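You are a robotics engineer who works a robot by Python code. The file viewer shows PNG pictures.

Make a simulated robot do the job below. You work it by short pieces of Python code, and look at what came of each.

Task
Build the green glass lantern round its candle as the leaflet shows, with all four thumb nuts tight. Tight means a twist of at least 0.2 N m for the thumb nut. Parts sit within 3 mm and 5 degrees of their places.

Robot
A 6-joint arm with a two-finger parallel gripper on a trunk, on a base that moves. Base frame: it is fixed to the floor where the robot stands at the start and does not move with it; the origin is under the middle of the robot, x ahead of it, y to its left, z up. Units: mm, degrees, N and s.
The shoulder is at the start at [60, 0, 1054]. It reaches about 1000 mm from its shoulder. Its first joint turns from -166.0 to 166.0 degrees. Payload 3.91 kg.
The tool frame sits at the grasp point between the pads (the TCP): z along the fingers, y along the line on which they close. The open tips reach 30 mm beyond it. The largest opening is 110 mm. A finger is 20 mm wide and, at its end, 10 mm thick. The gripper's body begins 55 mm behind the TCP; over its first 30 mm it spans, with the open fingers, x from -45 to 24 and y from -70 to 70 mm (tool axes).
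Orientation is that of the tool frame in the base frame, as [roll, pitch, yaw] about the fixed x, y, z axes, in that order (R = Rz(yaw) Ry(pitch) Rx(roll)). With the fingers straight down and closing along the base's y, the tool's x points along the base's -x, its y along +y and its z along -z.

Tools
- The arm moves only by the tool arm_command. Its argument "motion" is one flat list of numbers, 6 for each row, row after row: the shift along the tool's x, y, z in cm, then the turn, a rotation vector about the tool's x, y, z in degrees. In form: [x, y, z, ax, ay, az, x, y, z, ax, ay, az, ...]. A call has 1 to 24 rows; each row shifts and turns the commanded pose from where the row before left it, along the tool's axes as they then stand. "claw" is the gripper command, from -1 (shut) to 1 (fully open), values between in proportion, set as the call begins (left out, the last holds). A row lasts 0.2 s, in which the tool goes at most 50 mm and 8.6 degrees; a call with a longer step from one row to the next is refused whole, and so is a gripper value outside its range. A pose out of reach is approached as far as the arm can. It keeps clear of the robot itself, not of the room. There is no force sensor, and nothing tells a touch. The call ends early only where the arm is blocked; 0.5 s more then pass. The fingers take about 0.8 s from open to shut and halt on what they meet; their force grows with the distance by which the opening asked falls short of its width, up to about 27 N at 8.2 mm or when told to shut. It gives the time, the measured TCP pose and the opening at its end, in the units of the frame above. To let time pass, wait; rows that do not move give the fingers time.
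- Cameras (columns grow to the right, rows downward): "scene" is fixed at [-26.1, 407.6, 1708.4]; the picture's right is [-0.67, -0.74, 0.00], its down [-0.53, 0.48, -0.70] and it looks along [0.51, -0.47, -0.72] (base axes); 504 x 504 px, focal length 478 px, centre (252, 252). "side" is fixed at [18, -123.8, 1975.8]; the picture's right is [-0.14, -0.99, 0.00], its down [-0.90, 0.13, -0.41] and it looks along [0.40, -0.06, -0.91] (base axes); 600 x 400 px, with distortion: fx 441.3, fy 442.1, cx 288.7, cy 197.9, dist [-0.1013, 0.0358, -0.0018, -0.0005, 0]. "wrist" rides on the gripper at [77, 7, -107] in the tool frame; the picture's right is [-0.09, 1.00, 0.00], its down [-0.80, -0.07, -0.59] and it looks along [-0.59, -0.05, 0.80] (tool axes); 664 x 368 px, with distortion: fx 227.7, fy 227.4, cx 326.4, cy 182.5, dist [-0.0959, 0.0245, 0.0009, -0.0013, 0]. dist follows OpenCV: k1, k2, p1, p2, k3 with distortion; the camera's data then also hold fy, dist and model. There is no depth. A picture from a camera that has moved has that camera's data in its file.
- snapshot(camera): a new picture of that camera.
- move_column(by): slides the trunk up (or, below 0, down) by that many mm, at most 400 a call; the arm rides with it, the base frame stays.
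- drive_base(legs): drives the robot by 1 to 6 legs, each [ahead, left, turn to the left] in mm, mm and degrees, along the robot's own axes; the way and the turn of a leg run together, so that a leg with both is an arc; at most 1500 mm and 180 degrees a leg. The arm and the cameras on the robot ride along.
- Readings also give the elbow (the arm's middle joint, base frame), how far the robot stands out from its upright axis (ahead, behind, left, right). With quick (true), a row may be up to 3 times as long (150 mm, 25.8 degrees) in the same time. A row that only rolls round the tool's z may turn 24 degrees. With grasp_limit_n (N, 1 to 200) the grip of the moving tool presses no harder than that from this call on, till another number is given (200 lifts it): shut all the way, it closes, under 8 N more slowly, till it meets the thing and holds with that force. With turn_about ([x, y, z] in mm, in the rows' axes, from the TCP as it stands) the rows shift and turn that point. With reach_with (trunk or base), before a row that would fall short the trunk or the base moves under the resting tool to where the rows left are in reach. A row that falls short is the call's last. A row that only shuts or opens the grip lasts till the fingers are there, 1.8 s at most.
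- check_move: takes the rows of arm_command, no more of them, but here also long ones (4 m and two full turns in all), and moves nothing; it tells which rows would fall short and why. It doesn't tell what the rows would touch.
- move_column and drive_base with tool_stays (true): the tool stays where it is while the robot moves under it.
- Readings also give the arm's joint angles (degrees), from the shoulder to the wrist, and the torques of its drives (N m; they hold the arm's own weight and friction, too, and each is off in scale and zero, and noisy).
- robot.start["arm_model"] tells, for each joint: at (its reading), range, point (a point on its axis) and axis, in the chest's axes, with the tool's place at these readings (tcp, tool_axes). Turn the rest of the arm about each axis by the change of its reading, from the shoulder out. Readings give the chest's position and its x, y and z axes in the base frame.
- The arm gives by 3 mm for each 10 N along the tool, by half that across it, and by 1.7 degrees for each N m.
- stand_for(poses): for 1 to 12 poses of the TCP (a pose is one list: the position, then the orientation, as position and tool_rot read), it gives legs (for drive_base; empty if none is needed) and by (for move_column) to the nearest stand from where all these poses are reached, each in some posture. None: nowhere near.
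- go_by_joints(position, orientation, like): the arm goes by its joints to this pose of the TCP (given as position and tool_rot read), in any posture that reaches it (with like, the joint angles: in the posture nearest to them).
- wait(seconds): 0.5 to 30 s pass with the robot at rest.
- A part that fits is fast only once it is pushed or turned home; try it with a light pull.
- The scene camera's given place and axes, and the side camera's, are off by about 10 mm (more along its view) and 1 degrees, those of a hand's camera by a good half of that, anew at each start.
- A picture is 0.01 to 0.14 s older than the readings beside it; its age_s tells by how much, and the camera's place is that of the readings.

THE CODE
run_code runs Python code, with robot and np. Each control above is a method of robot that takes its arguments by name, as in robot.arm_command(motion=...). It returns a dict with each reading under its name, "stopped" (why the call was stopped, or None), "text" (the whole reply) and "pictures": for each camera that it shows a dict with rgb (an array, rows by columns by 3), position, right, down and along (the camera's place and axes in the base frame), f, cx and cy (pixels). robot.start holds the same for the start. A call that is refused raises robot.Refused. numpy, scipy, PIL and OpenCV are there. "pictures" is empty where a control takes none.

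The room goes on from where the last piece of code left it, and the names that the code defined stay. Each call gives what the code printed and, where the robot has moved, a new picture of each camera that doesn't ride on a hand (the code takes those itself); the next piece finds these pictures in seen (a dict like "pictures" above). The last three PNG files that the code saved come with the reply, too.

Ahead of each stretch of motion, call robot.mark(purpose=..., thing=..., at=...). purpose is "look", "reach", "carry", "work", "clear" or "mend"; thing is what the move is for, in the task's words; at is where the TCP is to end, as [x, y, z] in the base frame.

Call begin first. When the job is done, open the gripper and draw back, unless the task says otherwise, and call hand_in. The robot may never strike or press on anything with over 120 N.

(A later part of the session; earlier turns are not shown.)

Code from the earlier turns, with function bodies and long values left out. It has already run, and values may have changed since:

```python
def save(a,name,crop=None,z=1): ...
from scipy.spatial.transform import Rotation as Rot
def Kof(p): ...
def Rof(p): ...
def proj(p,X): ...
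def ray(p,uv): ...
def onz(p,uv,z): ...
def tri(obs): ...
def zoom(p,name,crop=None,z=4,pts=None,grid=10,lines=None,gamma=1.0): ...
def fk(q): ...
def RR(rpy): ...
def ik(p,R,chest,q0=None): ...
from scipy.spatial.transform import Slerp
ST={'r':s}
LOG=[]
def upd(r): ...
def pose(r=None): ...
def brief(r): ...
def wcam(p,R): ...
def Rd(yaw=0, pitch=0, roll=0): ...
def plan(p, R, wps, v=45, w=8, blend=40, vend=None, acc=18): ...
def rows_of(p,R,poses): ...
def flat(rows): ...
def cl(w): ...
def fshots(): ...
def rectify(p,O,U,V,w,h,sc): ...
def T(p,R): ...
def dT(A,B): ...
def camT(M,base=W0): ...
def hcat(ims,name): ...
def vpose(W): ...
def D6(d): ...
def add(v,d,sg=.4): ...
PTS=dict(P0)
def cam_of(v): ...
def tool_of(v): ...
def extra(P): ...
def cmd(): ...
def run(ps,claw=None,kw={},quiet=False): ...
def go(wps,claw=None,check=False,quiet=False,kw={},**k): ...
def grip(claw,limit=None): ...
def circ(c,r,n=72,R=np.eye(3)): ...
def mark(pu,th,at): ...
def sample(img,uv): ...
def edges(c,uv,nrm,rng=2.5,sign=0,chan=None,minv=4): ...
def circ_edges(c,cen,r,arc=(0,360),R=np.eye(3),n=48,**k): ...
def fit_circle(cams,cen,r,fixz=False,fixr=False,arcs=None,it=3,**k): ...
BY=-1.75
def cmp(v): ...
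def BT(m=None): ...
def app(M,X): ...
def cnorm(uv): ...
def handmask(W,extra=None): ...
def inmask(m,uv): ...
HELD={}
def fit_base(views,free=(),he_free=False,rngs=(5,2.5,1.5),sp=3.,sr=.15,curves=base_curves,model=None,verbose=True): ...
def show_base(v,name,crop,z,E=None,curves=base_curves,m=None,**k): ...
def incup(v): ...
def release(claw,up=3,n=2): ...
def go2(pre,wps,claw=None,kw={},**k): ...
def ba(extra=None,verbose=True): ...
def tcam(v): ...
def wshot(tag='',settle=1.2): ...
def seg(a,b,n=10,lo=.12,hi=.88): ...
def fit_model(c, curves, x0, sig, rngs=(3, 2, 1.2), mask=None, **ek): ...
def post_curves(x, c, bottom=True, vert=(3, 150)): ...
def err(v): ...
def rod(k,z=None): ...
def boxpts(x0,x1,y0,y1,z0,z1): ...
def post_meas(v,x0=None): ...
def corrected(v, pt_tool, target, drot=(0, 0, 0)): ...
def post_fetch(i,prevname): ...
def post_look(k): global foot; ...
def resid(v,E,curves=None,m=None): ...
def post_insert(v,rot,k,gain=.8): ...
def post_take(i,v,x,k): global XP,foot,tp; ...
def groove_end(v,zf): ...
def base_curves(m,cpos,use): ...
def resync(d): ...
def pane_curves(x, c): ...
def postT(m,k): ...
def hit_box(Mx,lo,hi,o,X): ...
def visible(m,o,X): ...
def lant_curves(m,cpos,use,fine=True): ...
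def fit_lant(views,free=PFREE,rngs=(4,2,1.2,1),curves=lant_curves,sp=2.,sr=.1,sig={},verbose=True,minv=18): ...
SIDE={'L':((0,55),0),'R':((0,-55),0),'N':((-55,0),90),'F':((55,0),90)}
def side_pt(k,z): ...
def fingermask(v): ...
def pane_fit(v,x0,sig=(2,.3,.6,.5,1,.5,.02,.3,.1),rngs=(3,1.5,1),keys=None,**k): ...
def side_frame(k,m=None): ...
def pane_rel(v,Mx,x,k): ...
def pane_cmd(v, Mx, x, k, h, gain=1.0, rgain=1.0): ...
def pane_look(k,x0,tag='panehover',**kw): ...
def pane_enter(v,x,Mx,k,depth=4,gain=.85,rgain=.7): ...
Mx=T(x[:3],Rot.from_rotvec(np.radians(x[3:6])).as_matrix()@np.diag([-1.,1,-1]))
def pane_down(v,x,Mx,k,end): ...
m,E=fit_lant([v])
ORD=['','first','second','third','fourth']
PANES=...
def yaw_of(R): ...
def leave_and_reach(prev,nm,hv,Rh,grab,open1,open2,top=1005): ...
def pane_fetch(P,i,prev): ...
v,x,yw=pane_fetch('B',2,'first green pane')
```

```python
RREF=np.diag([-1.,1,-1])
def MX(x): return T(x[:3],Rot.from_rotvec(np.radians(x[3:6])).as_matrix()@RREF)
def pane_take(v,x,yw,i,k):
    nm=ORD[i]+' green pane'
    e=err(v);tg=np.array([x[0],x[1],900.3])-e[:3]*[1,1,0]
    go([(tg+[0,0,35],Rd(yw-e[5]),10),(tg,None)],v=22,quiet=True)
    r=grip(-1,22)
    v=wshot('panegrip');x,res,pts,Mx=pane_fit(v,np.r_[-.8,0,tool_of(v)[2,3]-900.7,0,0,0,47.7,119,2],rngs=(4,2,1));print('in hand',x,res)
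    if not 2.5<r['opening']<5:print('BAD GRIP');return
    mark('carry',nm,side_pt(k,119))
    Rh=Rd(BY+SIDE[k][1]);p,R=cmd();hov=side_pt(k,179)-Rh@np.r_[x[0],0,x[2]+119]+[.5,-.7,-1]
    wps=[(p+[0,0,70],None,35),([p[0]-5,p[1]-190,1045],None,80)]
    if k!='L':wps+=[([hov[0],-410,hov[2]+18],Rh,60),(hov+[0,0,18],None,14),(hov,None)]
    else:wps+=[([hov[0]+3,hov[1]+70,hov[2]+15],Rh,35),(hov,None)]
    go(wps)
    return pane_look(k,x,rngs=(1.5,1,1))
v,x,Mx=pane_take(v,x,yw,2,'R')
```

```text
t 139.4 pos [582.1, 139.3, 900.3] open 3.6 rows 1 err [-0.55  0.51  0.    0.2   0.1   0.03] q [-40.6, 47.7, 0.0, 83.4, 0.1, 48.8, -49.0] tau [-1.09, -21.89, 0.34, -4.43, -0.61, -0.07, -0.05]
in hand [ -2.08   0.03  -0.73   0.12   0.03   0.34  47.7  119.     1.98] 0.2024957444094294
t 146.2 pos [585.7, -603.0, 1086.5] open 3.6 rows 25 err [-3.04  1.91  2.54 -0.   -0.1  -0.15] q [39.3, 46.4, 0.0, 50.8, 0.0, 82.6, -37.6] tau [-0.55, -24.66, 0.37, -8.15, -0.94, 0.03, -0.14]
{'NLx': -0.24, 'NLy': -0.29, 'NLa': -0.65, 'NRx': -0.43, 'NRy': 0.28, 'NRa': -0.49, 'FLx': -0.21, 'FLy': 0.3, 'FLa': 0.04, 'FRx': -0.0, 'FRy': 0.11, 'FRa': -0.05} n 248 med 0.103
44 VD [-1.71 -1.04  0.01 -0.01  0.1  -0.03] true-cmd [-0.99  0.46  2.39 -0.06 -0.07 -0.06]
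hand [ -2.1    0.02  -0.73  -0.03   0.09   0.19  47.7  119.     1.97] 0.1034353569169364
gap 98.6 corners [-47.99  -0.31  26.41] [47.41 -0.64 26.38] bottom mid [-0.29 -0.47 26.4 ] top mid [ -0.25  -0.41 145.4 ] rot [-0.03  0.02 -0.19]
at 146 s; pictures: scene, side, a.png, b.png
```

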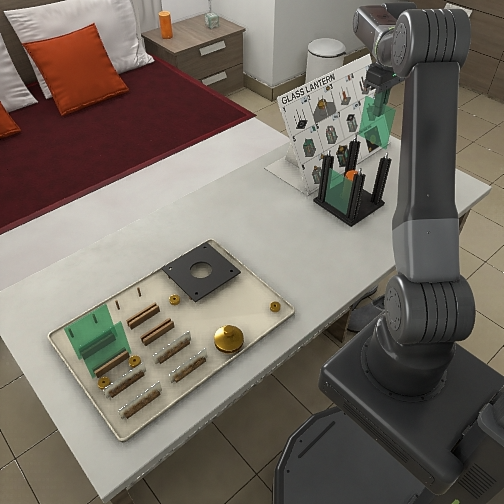

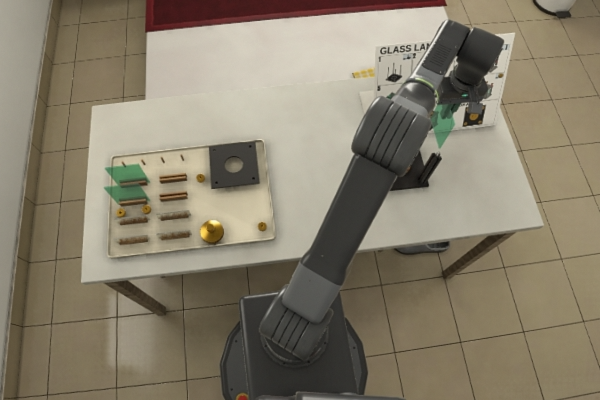

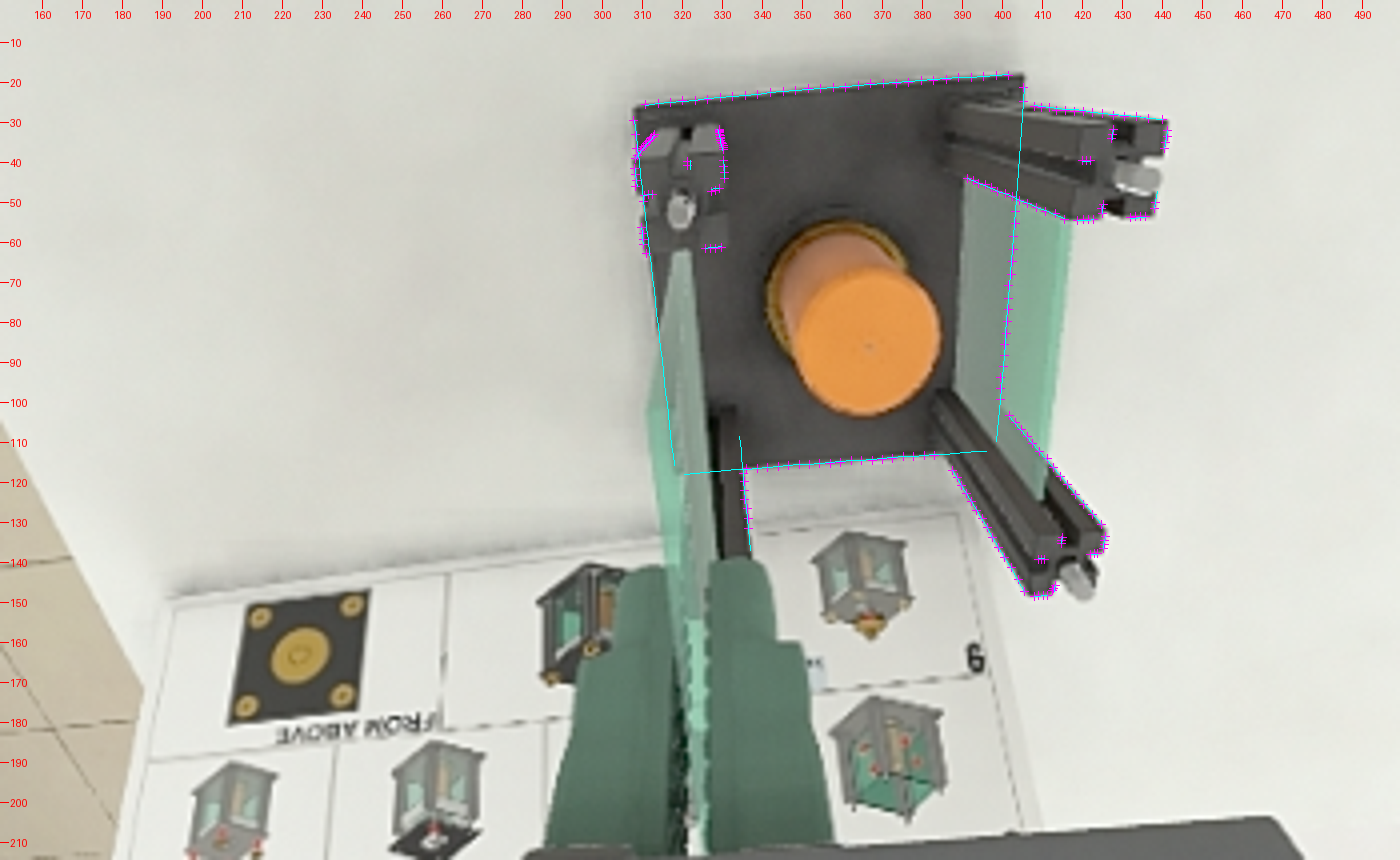

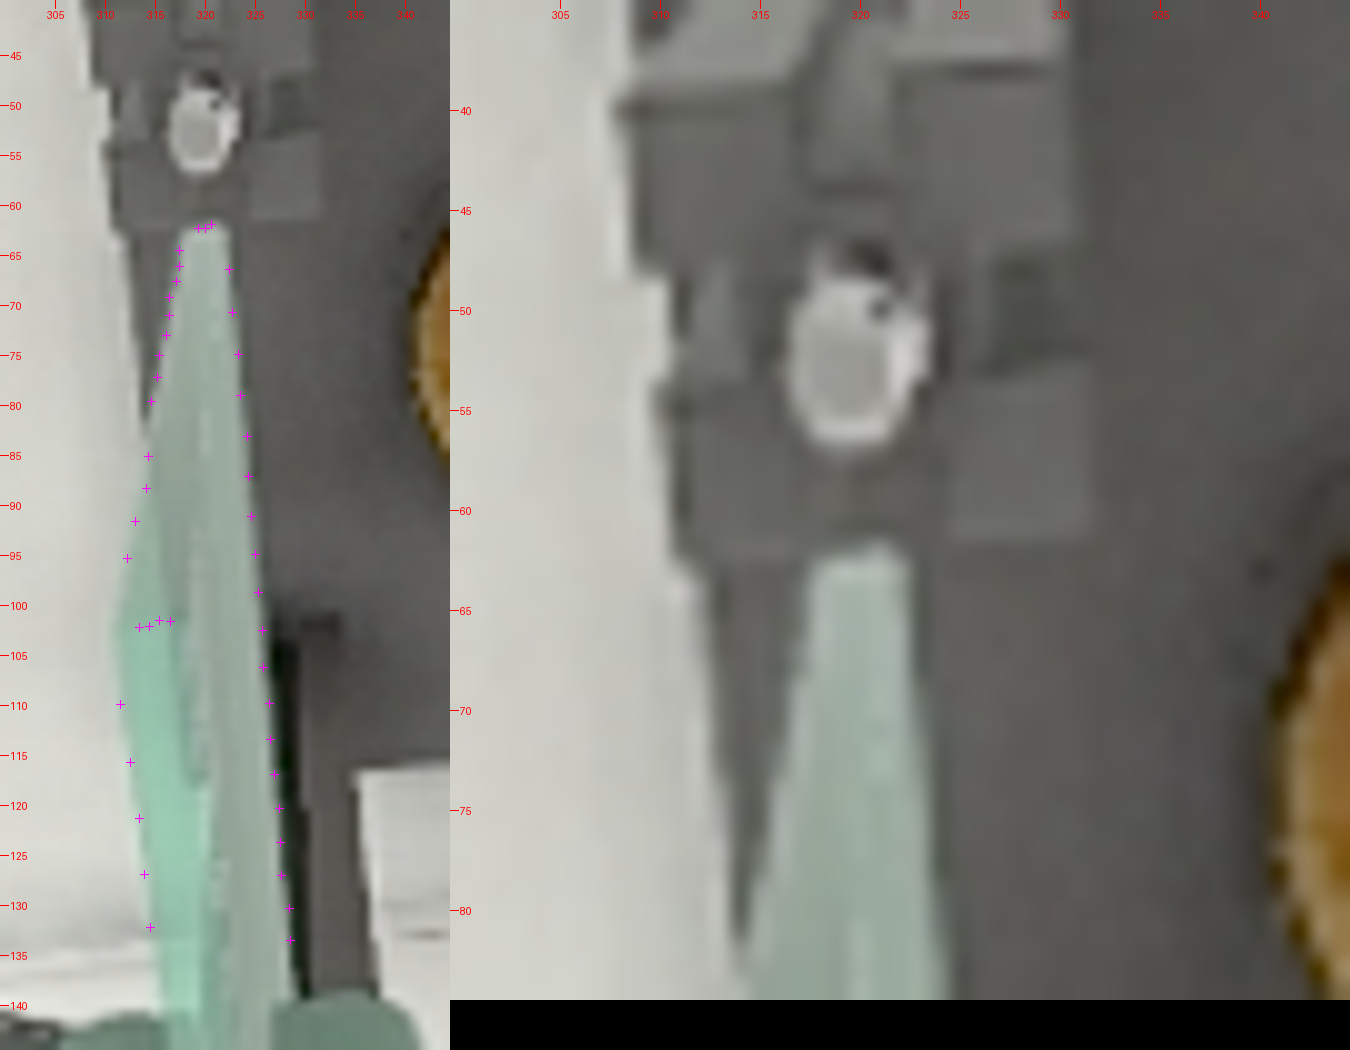

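```python
XH=x.copy()
def pane_near(v,x,Mx,k):
    go([pane_cmd(v,Mx,x,k,3.5,rgain=.7)],v=10)
    return pane_look(k,XH,sig=(.1,.1,.1,.15,.05,.15,.02,.05,.03),rngs=(1,1))
v,x,Mx=pane_near(v,x,Mx,'R')
```

```text
t 147.3 pos [587.5, -605.2, 1061.3] open 3.6 rows 3 err [-1.51 -0.71  0.24  0.08  0.01 -0.29] q [39.3, 47.5, 0.0, 52.6, 0.0, 79.6, -37.6] tau [-0.65, -25.47, 0.44, -7.63, -0.94, -0.14, -0.07]
{'NLx': -0.14, 'NLy': -0.36, 'NLa': -0.76, 'NRx': -0.37, 'NRy': 0.28, 'NRa': -0.42, 'FLx': -0.27, 'FLy': 0.12, 'FLa': 0.01, 'FRx': -0.0, 'FRy': 0.1, 'FRa': -0.04} n 244 med 0.101
45 VD [-0.8  -0.31 -1.43  0.03  0.04 -0.03] true-cmd [-0.16 -0.68  1.3  -0.03  0.02 -0.22]
hand [ -2.09  -0.    -0.73  -0.04   0.09   0.16  47.7  119.     1.97] 0.10475601416014356
gap 98.5 corners [-47.06  -0.92   2.49] [48.34 -1.2   2.32] bottom mid [ 0.64 -1.06  2.4 ] top mid [  0.84  -1.12 121.41] rot [ 0.03  0.1  -0.17]
at 147 s; pictures: scene, side, a.png, b.png
```

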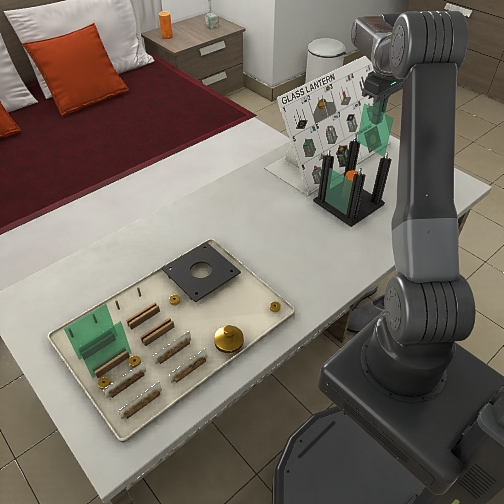

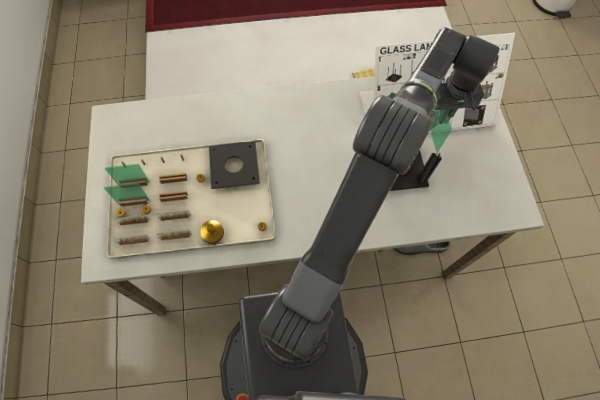

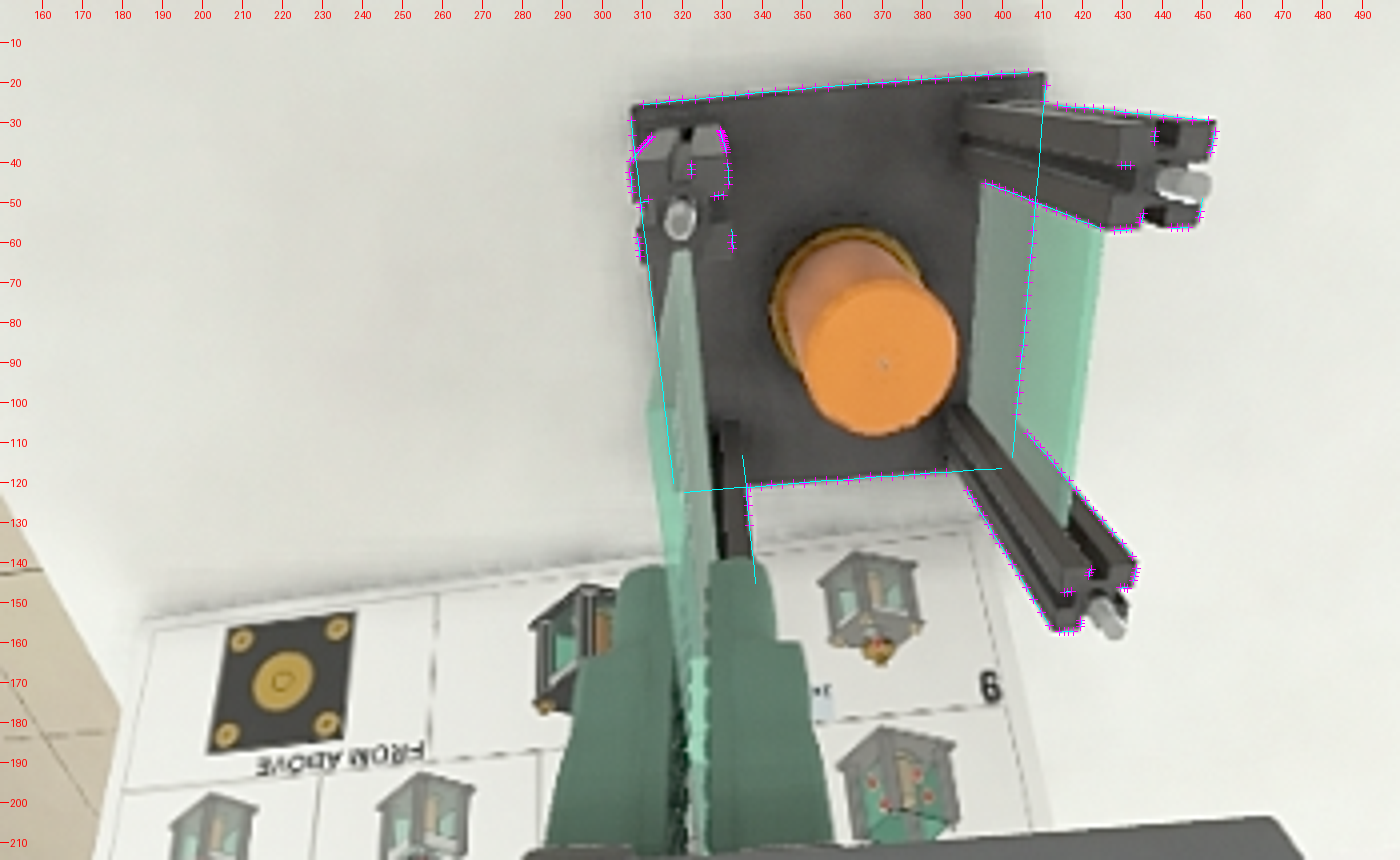

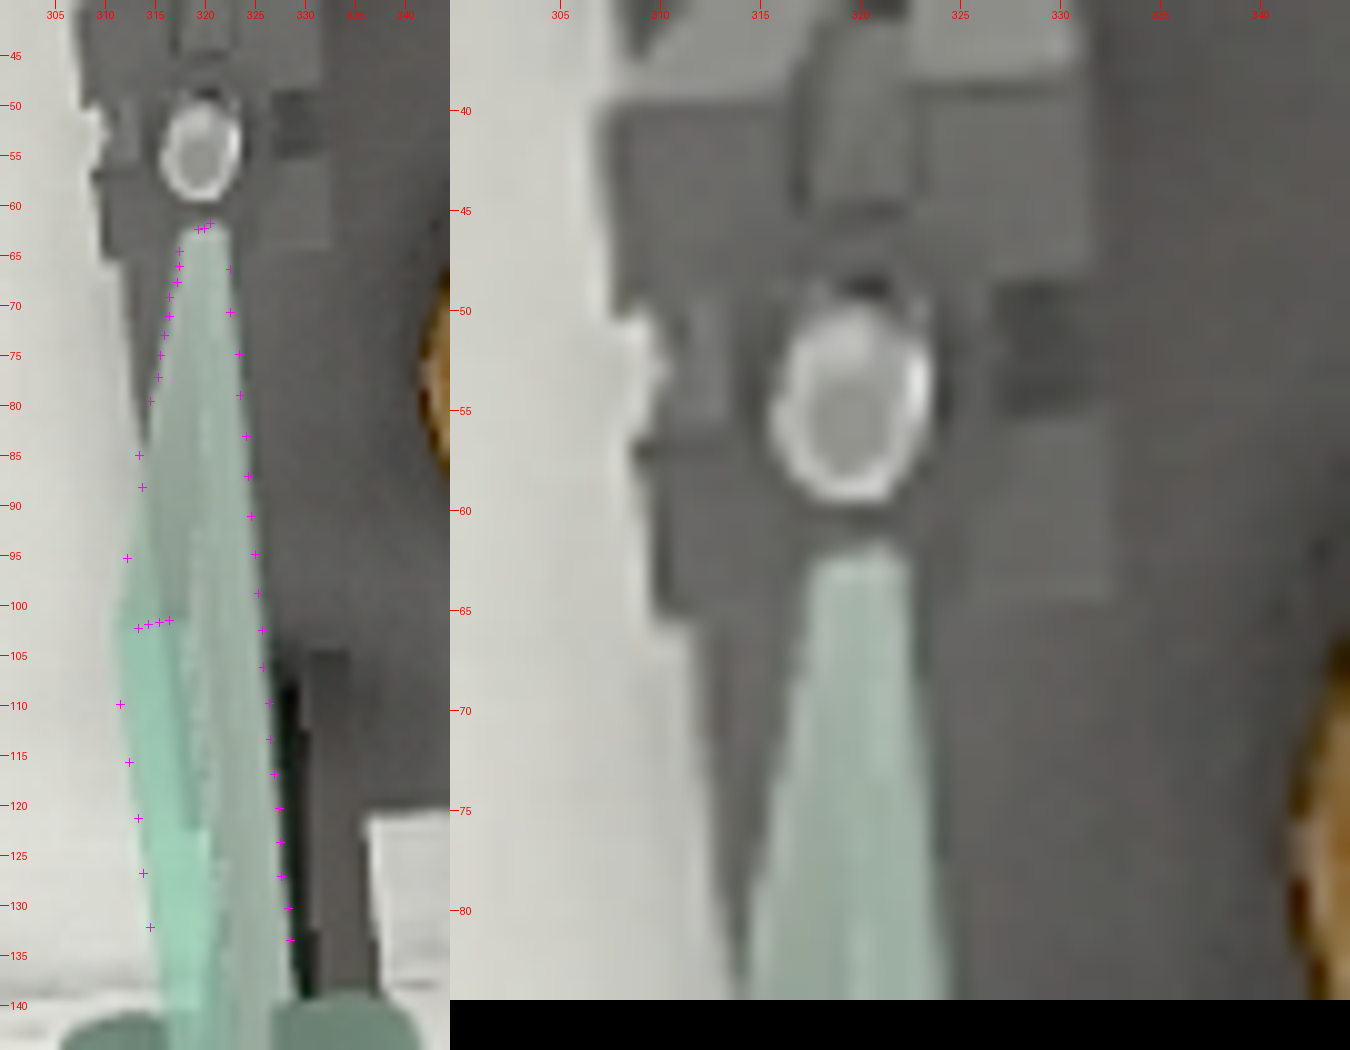

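```python
def pane_enter(v,x,Mx,k,depth=5,gain=.85,rgain=.7):
    t0=np.array(ST['r']['joint torques'])
    p,R=pane_cmd(v,Mx,x,k,2,gain,rgain)
    r=run([(p,R),(p+[0,0,-3],R),(p+[0,0,-2-depth],R)])
    dt=np.array(r['joint torques'])-t0;print('dtau',dt)
    return dt[1]<1.8 and abs(dt[3])<1.5
def pane_slide(x,Mx,k,end=-154.3,depth=5):
    p,R=cmd();r=go([(p+[0,0,end+depth],None)],v=22,vend=(5,10))
    v=wshot('panedown');HELD[v]=HELD[v-1];m,E=fit_lant([v]);pane_rel(v,Mx,x,k)
    zoom(LOG[v],'a.png',(100,0,560,215),3.2,gamma=.7);return v
ok=pane_enter(v,x,Mx,'R')
if ok: v=pane_slide(x,Mx,'R')
else: v,x,Mx=pane_look('R',XH)
```

```text
t 148.2 pos [585.8, -603.0, 1053.8] open 3.6 rows 3 err [-2.56  0.53  0.15  0.1   0.08 -0.41] q [39.2, 47.6, 0.0, 53.7, 0.0, 78.5, -37.6] tau [-0.49, -25.21, 0.43, -8.1, -0.98, -0.07, -0.12]
dtau [ 0.16  0.26 -0.01 -0.47 -0.04  0.07 -0.05]
t 150.5 pos [587.7, -603.9, 907.0] open 3.6 rows 10 err [-0.66 -0.37  2.65  0.    0.08 -0.41] q [39.2, 57.3, 0.0, 61.0, 0.0, 61.4, -37.5] tau [-1.17, -24.72, 0.45, -6.17, -0.62, -0.13, -0.13]
{'NLx': -0.41, 'NLy': -0.49, 'NLa': -0.28, 'NRx': -0.61, 'NRy': 0.33, 'NRa': -0.19, 'FLx': -0.37, 'FLy': 0.16, 'FLa': 0.03, 'FRx': -0.0, 'FRy': -0.0, 'FRa': 0.0} n 176 med 0.104
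46 VD [-0.75 -0.38  0.34 -0.   -0.01 -0.05] true-cmd [ 0.08  0.01  2.78 -0.01  0.03 -0.34]
gap 98.5 corners [ -47.41    0.72 -152.79] [  47.99    0.44 -152.85] bottom mid [   0.29    0.58 -152.82] top mid [  0.37   0.52 -33.82] rot [ 0.03  0.04 -0.17]
at 151 s; pictures: scene, side, a.png
```

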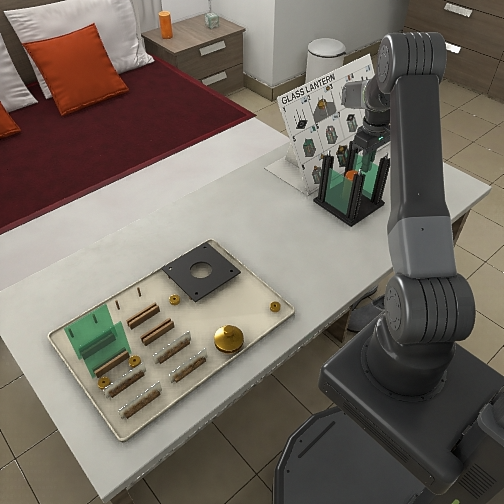

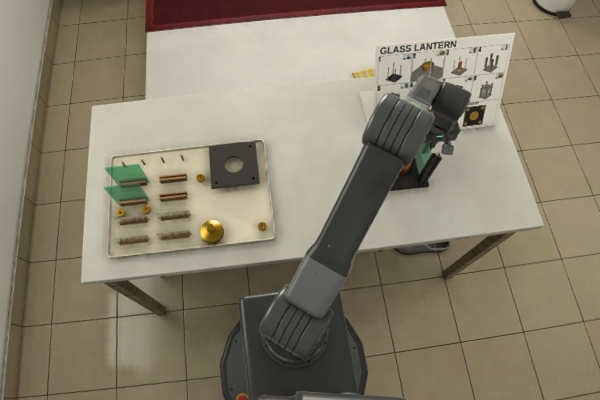

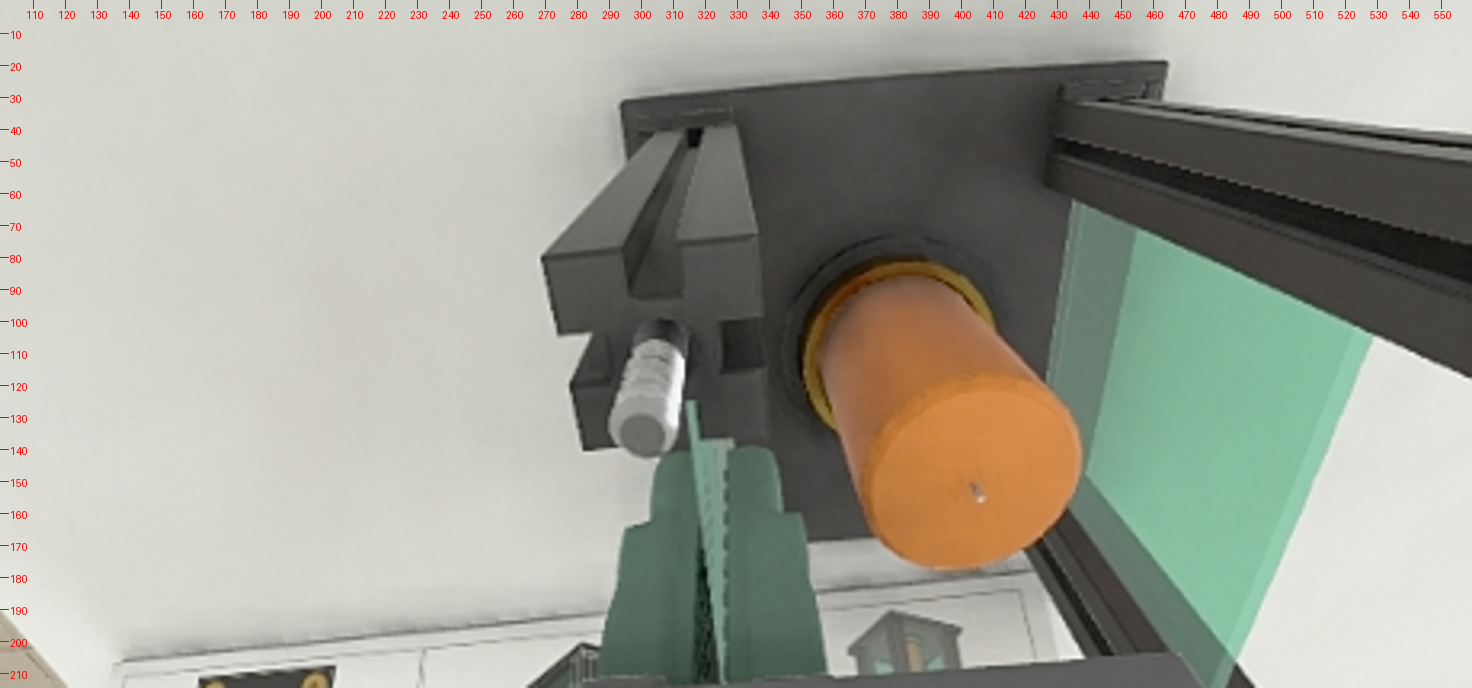

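```python
resync(np.array([-.6,.3,.8,0,0,-.22]))
v,x,yw=pane_fetch('C',3,'second green pane')
if np.linalg.norm(x[:2]-PANES['C'][0][:2])<4:
    v,x,Mx=pane_take(v,x,yw,3,'F');XH=x.copy()
```

```text
t 152.3 pos [585.3, -603.4, 1006.5] open 15.8 rows 7 err [-2.46 -0.17  1.5   0.1   0.08 -0.19] q [39.3, 50.3, 0.0, 57.0, 0.0, 72.5, -37.6] tau [-1.06, -24.64, 0.41, -7.36, -0.85, -0.01, -0.04]
t 157.8 pos [644.0, 256.2, 957.4] open 23.5 rows 22 err [-1.7  -0.86 -0.6   0.    0.2  -0.1 ] q [-45.0, 55.3, 0.0, 55.6, 0.1, 69.0, -44.2] tau [-0.76, -25.47, 0.27, -6.89, -0.83, -0.04, -0.1]
third green pane [644.85 259.1  900.71   0.     0.03  -0.34  47.7  119.     2.01] 0.10265204589765638 tool [644.63 256.58 957.71]
t 160.0 pos [644.2, 258.6, 900.7] open 3.6 rows 1 err [-1.72 -0.97  0.4  -0.09  0.3   0.12] q [-45.0, 60.0, 0.0, 56.6, 0.1, 63.4, -44.2] tau [-0.32, -26.33, 0.45, -6.58, -0.67, -0.06, -0.17]
in hand [ -0.77   0.22  -0.35  -0.27   0.03  -0.28  47.7  119.     2.06] 0.2106299098174767
t 165.6 pos [645.5, -550.3, 1085.8] open 3.6 rows 23 err [-1.95  2.15  1.46  0.2  -0.11 -0.05] q [32.4, 47.7, 0.0, 48.5, 0.2, 83.6, -120.6] tau [-0.94, -25.8, 0.5, -8.28, -1.02, -0.07, -0.08]
{'NLx': -0.16, 'NLy': -0.61, 'NLa': -0.05, 'NRx': -0.1, 'NRy': 0.38, 'NRa': -0.07, 'FLx': -0.11, 'FLy': -0.0, 'FLa': -0.04, 'FRx': 0.04, 'FRy': 0.18, 'FRa': -0.71} n 244 med 0.109
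49 VD [ 2.94 -2.49 -0.08 -0.02  0.04  0.  ] true-cmd [ 1.13 -0.68  0.62  0.17 -0.1  -0.11]
hand [ -0.65   0.18  -0.34   0.06   0.08   0.19  47.7  119.     2.03] 0.10895946785855573
gap 98.0 corners [-49.06  -1.44  24.55] [46.33 -2.19 24.7 ] bottom mid [-1.36 -1.81 24.62] top mid [ -1.54  -1.49 143.62] rot [-0.15 -0.09 -0.45]
at 166 s; pictures: scene, side, a.png, b.png
```

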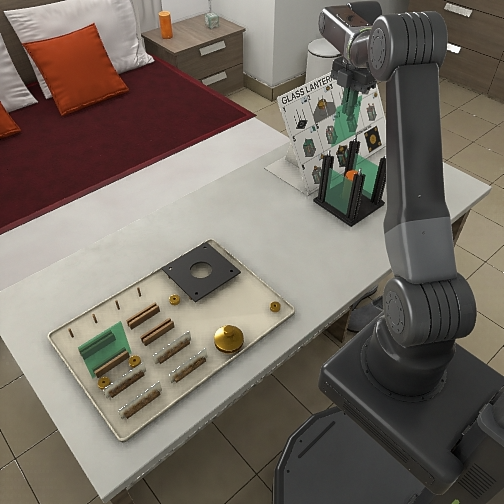

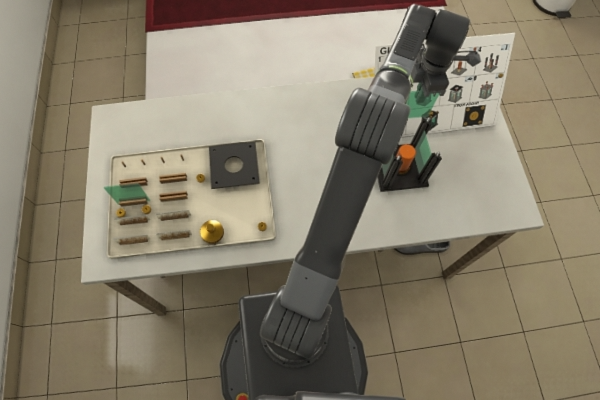

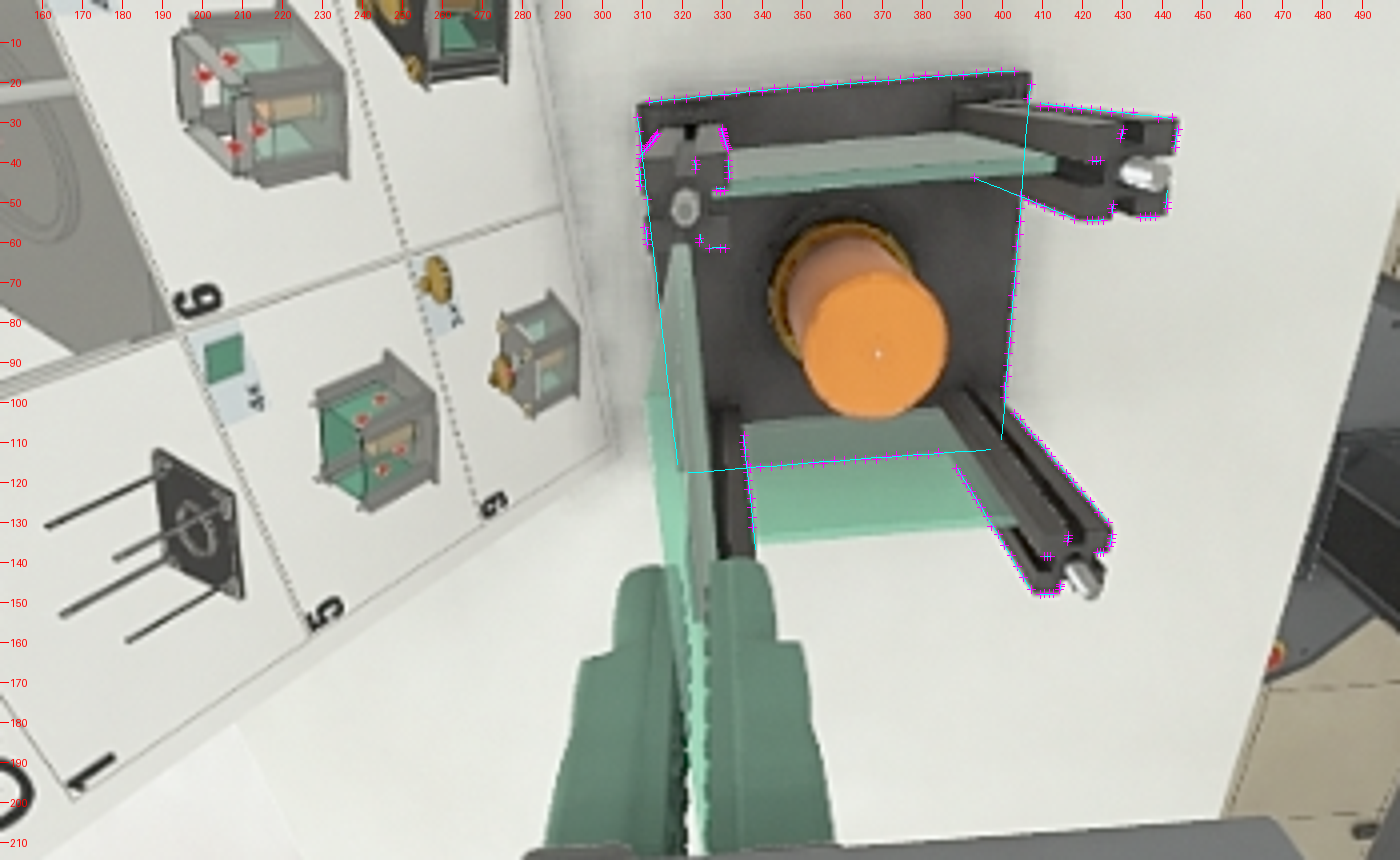

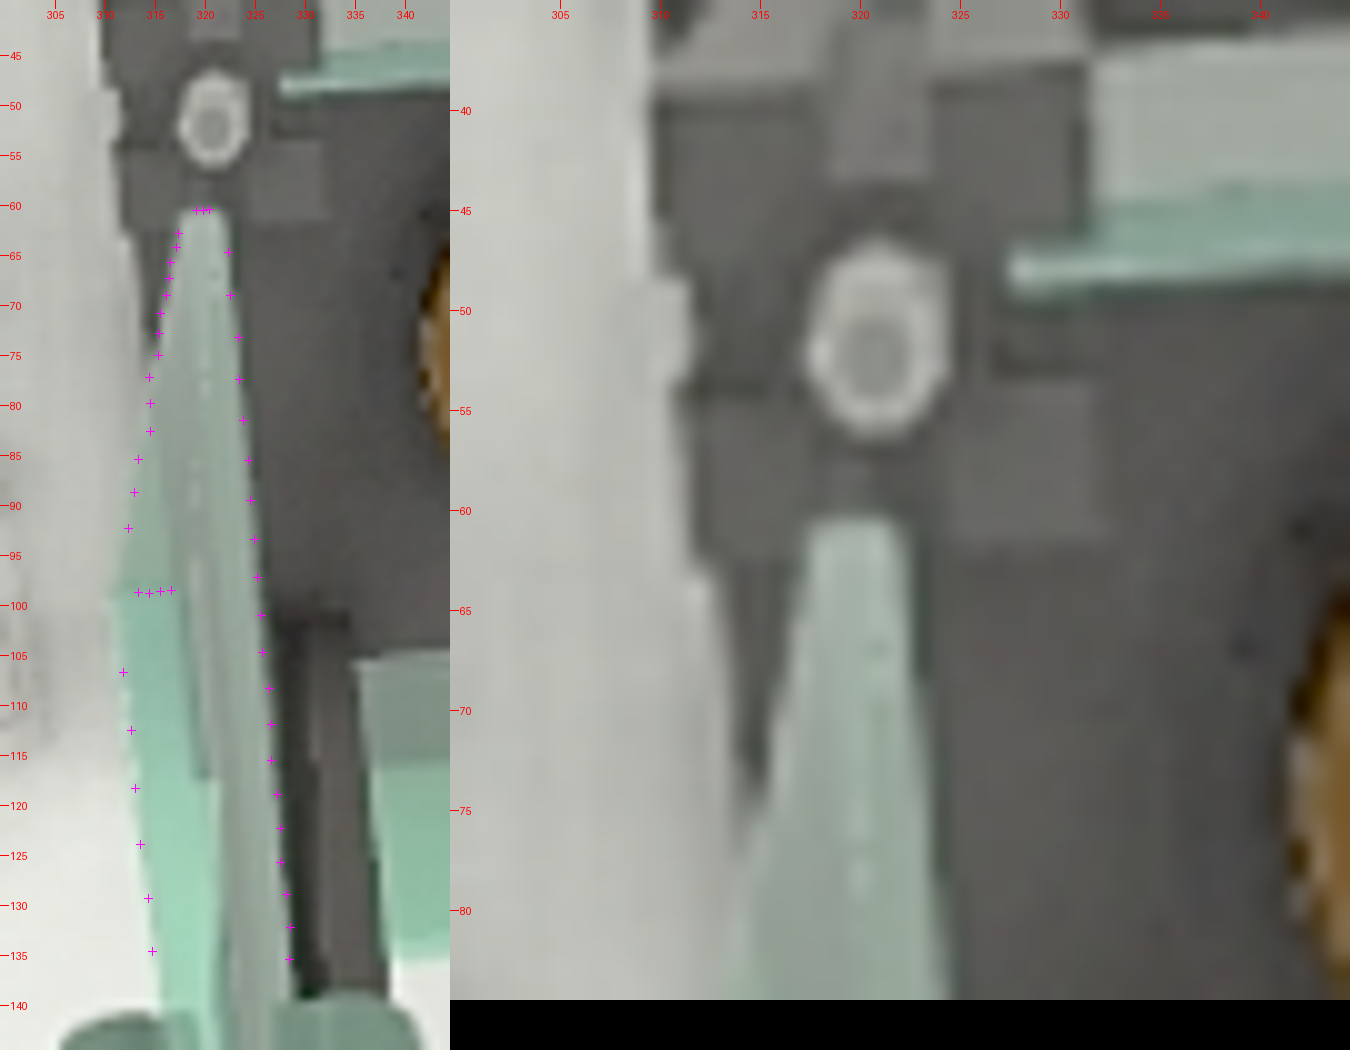

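```python
v,x,Mx=pane_near(v,x,Mx,'F')
```

```text
t 166.7 pos [644.6, -549.9, 1063.8] open 3.6 rows 3 err [-1.31  1.02  0.59 -0.03  0.19  0.03] q [32.2, 48.6, 0.0, 50.5, -0.3, 81.0, -120.9] tau [-0.76, -25.83, 0.5, -8.05, -1.01, -0.05, -0.04]
{'NLx': -0.16, 'NLy': -0.56, 'NLa': -0.1, 'NRx': -0.1, 'NRy': 0.45, 'NRa': 0.21, 'FLx': -0.07, 'FLy': -0.0, 'FLa': -0.03, 'FRx': -0.08, 'FRy': 0.12, 'FRa': -0.46} n 238 med 0.1
50 VD [ 2.45 -2.85 -0.31 -0.04  0.02 -0.01] true-cmd [ 2.36 -1.96  0.32 -0.06  0.19  0.06]
hand [ -0.65   0.14  -0.35   0.05   0.08   0.16  47.7  119.     2.03] 0.11765624458424517
gap 98.0 corners [-49.4   -0.91   3.37] [46.   -0.61  3.02] bottom mid [-1.7  -0.76  3.19] top mid [ -1.26  -1.25 122.19] rot [0.24 0.21 0.18]
at 167 s; pictures: scene, side, a.png, b.png
```

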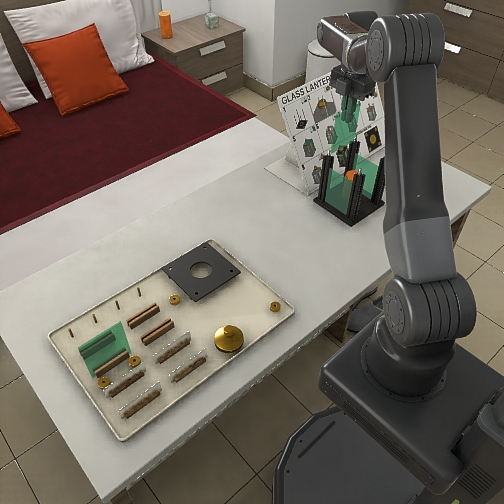

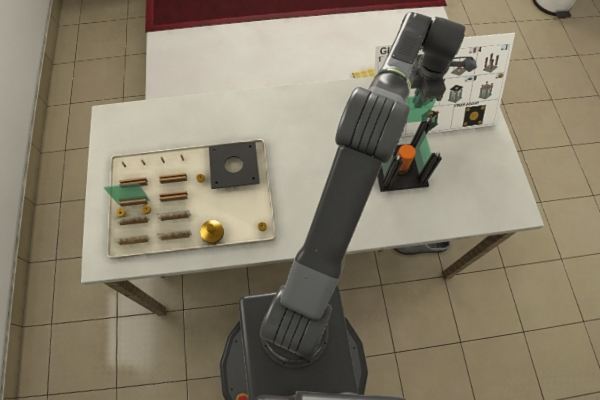

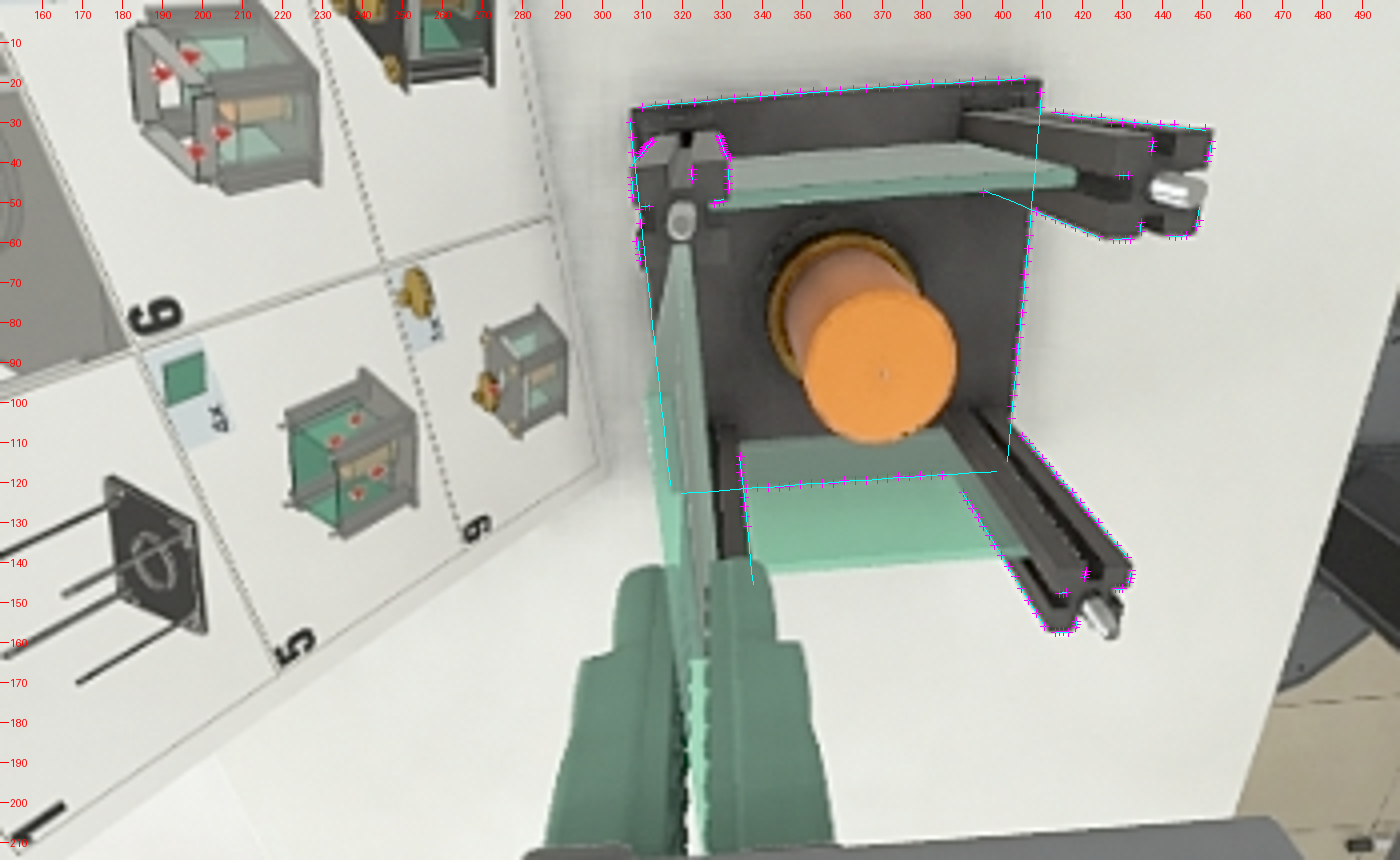

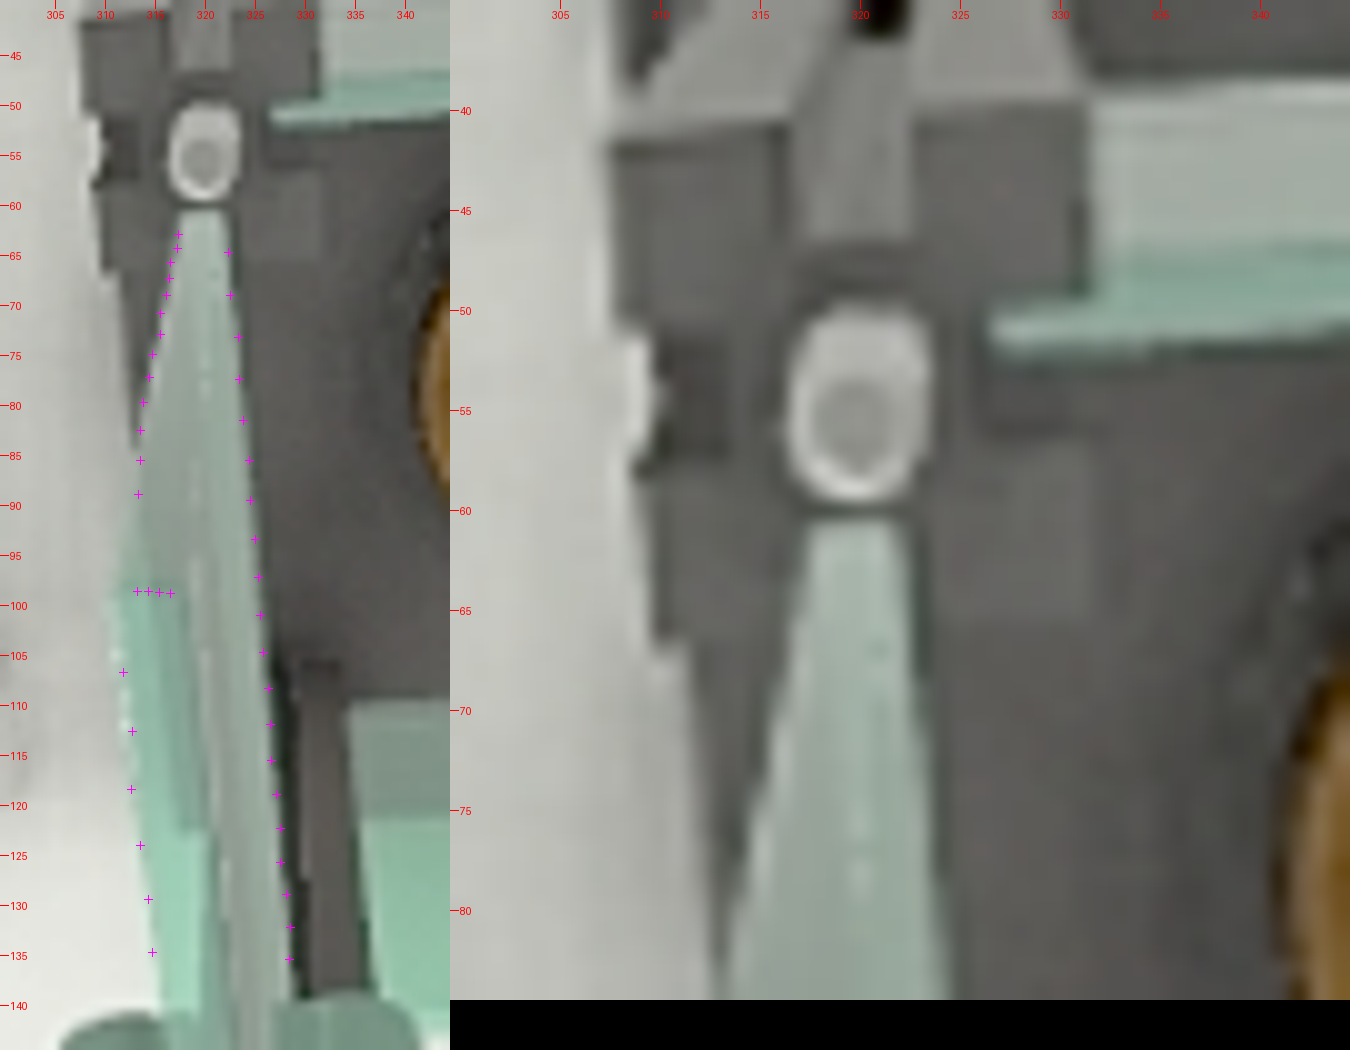

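```python
run([pane_cmd(v,Mx,x,'F',2,.9,.7)])
v,x,Mx=pane_look('F',XH,sig=(.1,.1,.1,.15,.05,.15,.02,.05,.03),rngs=(1,1))
```

```text
t 167.3 pos [643.0, -548.5, 1061.9] open 3.6 rows 1 err [-1.91  1.17 -0.12 -0.09 -0.44  0.26] q [32.4, 48.1, 0.0, 51.6, 0.2, 79.9, -121.1] tau [-0.62, -24.8, 0.6, -8.45, -0.93, -0.03, -0.09]
{'NLx': -0.28, 'NLy': -0.52, 'NLa': -0.12, 'NRx': -0.17, 'NRy': 0.34, 'NRa': -0.03, 'FLx': -0.07, 'FLy': -0.0, 'FLa': -0.03, 'FRx': -0.14, 'FRy': 0.21, 'FRa': -0.97} n 246 med 0.1
51 VD [ 2.27 -1.94 -0.58 -0.1   0.04  0.  ] true-cmd [ 0.85 -1.81  0.53 -0.11 -0.28  0.19]
hand [ -0.67   0.14  -0.35   0.06   0.09   0.17  47.7  119.     2.03] 0.1090851271142074
gap 97.9 corners [-47.9    0.33   2.31] [47.5   0.59  2.13] bottom mid [-0.2   0.46  2.22] top mid [  0.03   1.29 121.21] rot [-0.4   0.11  0.16]
at 167 s; pictures: scene, side, a.png, b.png
```

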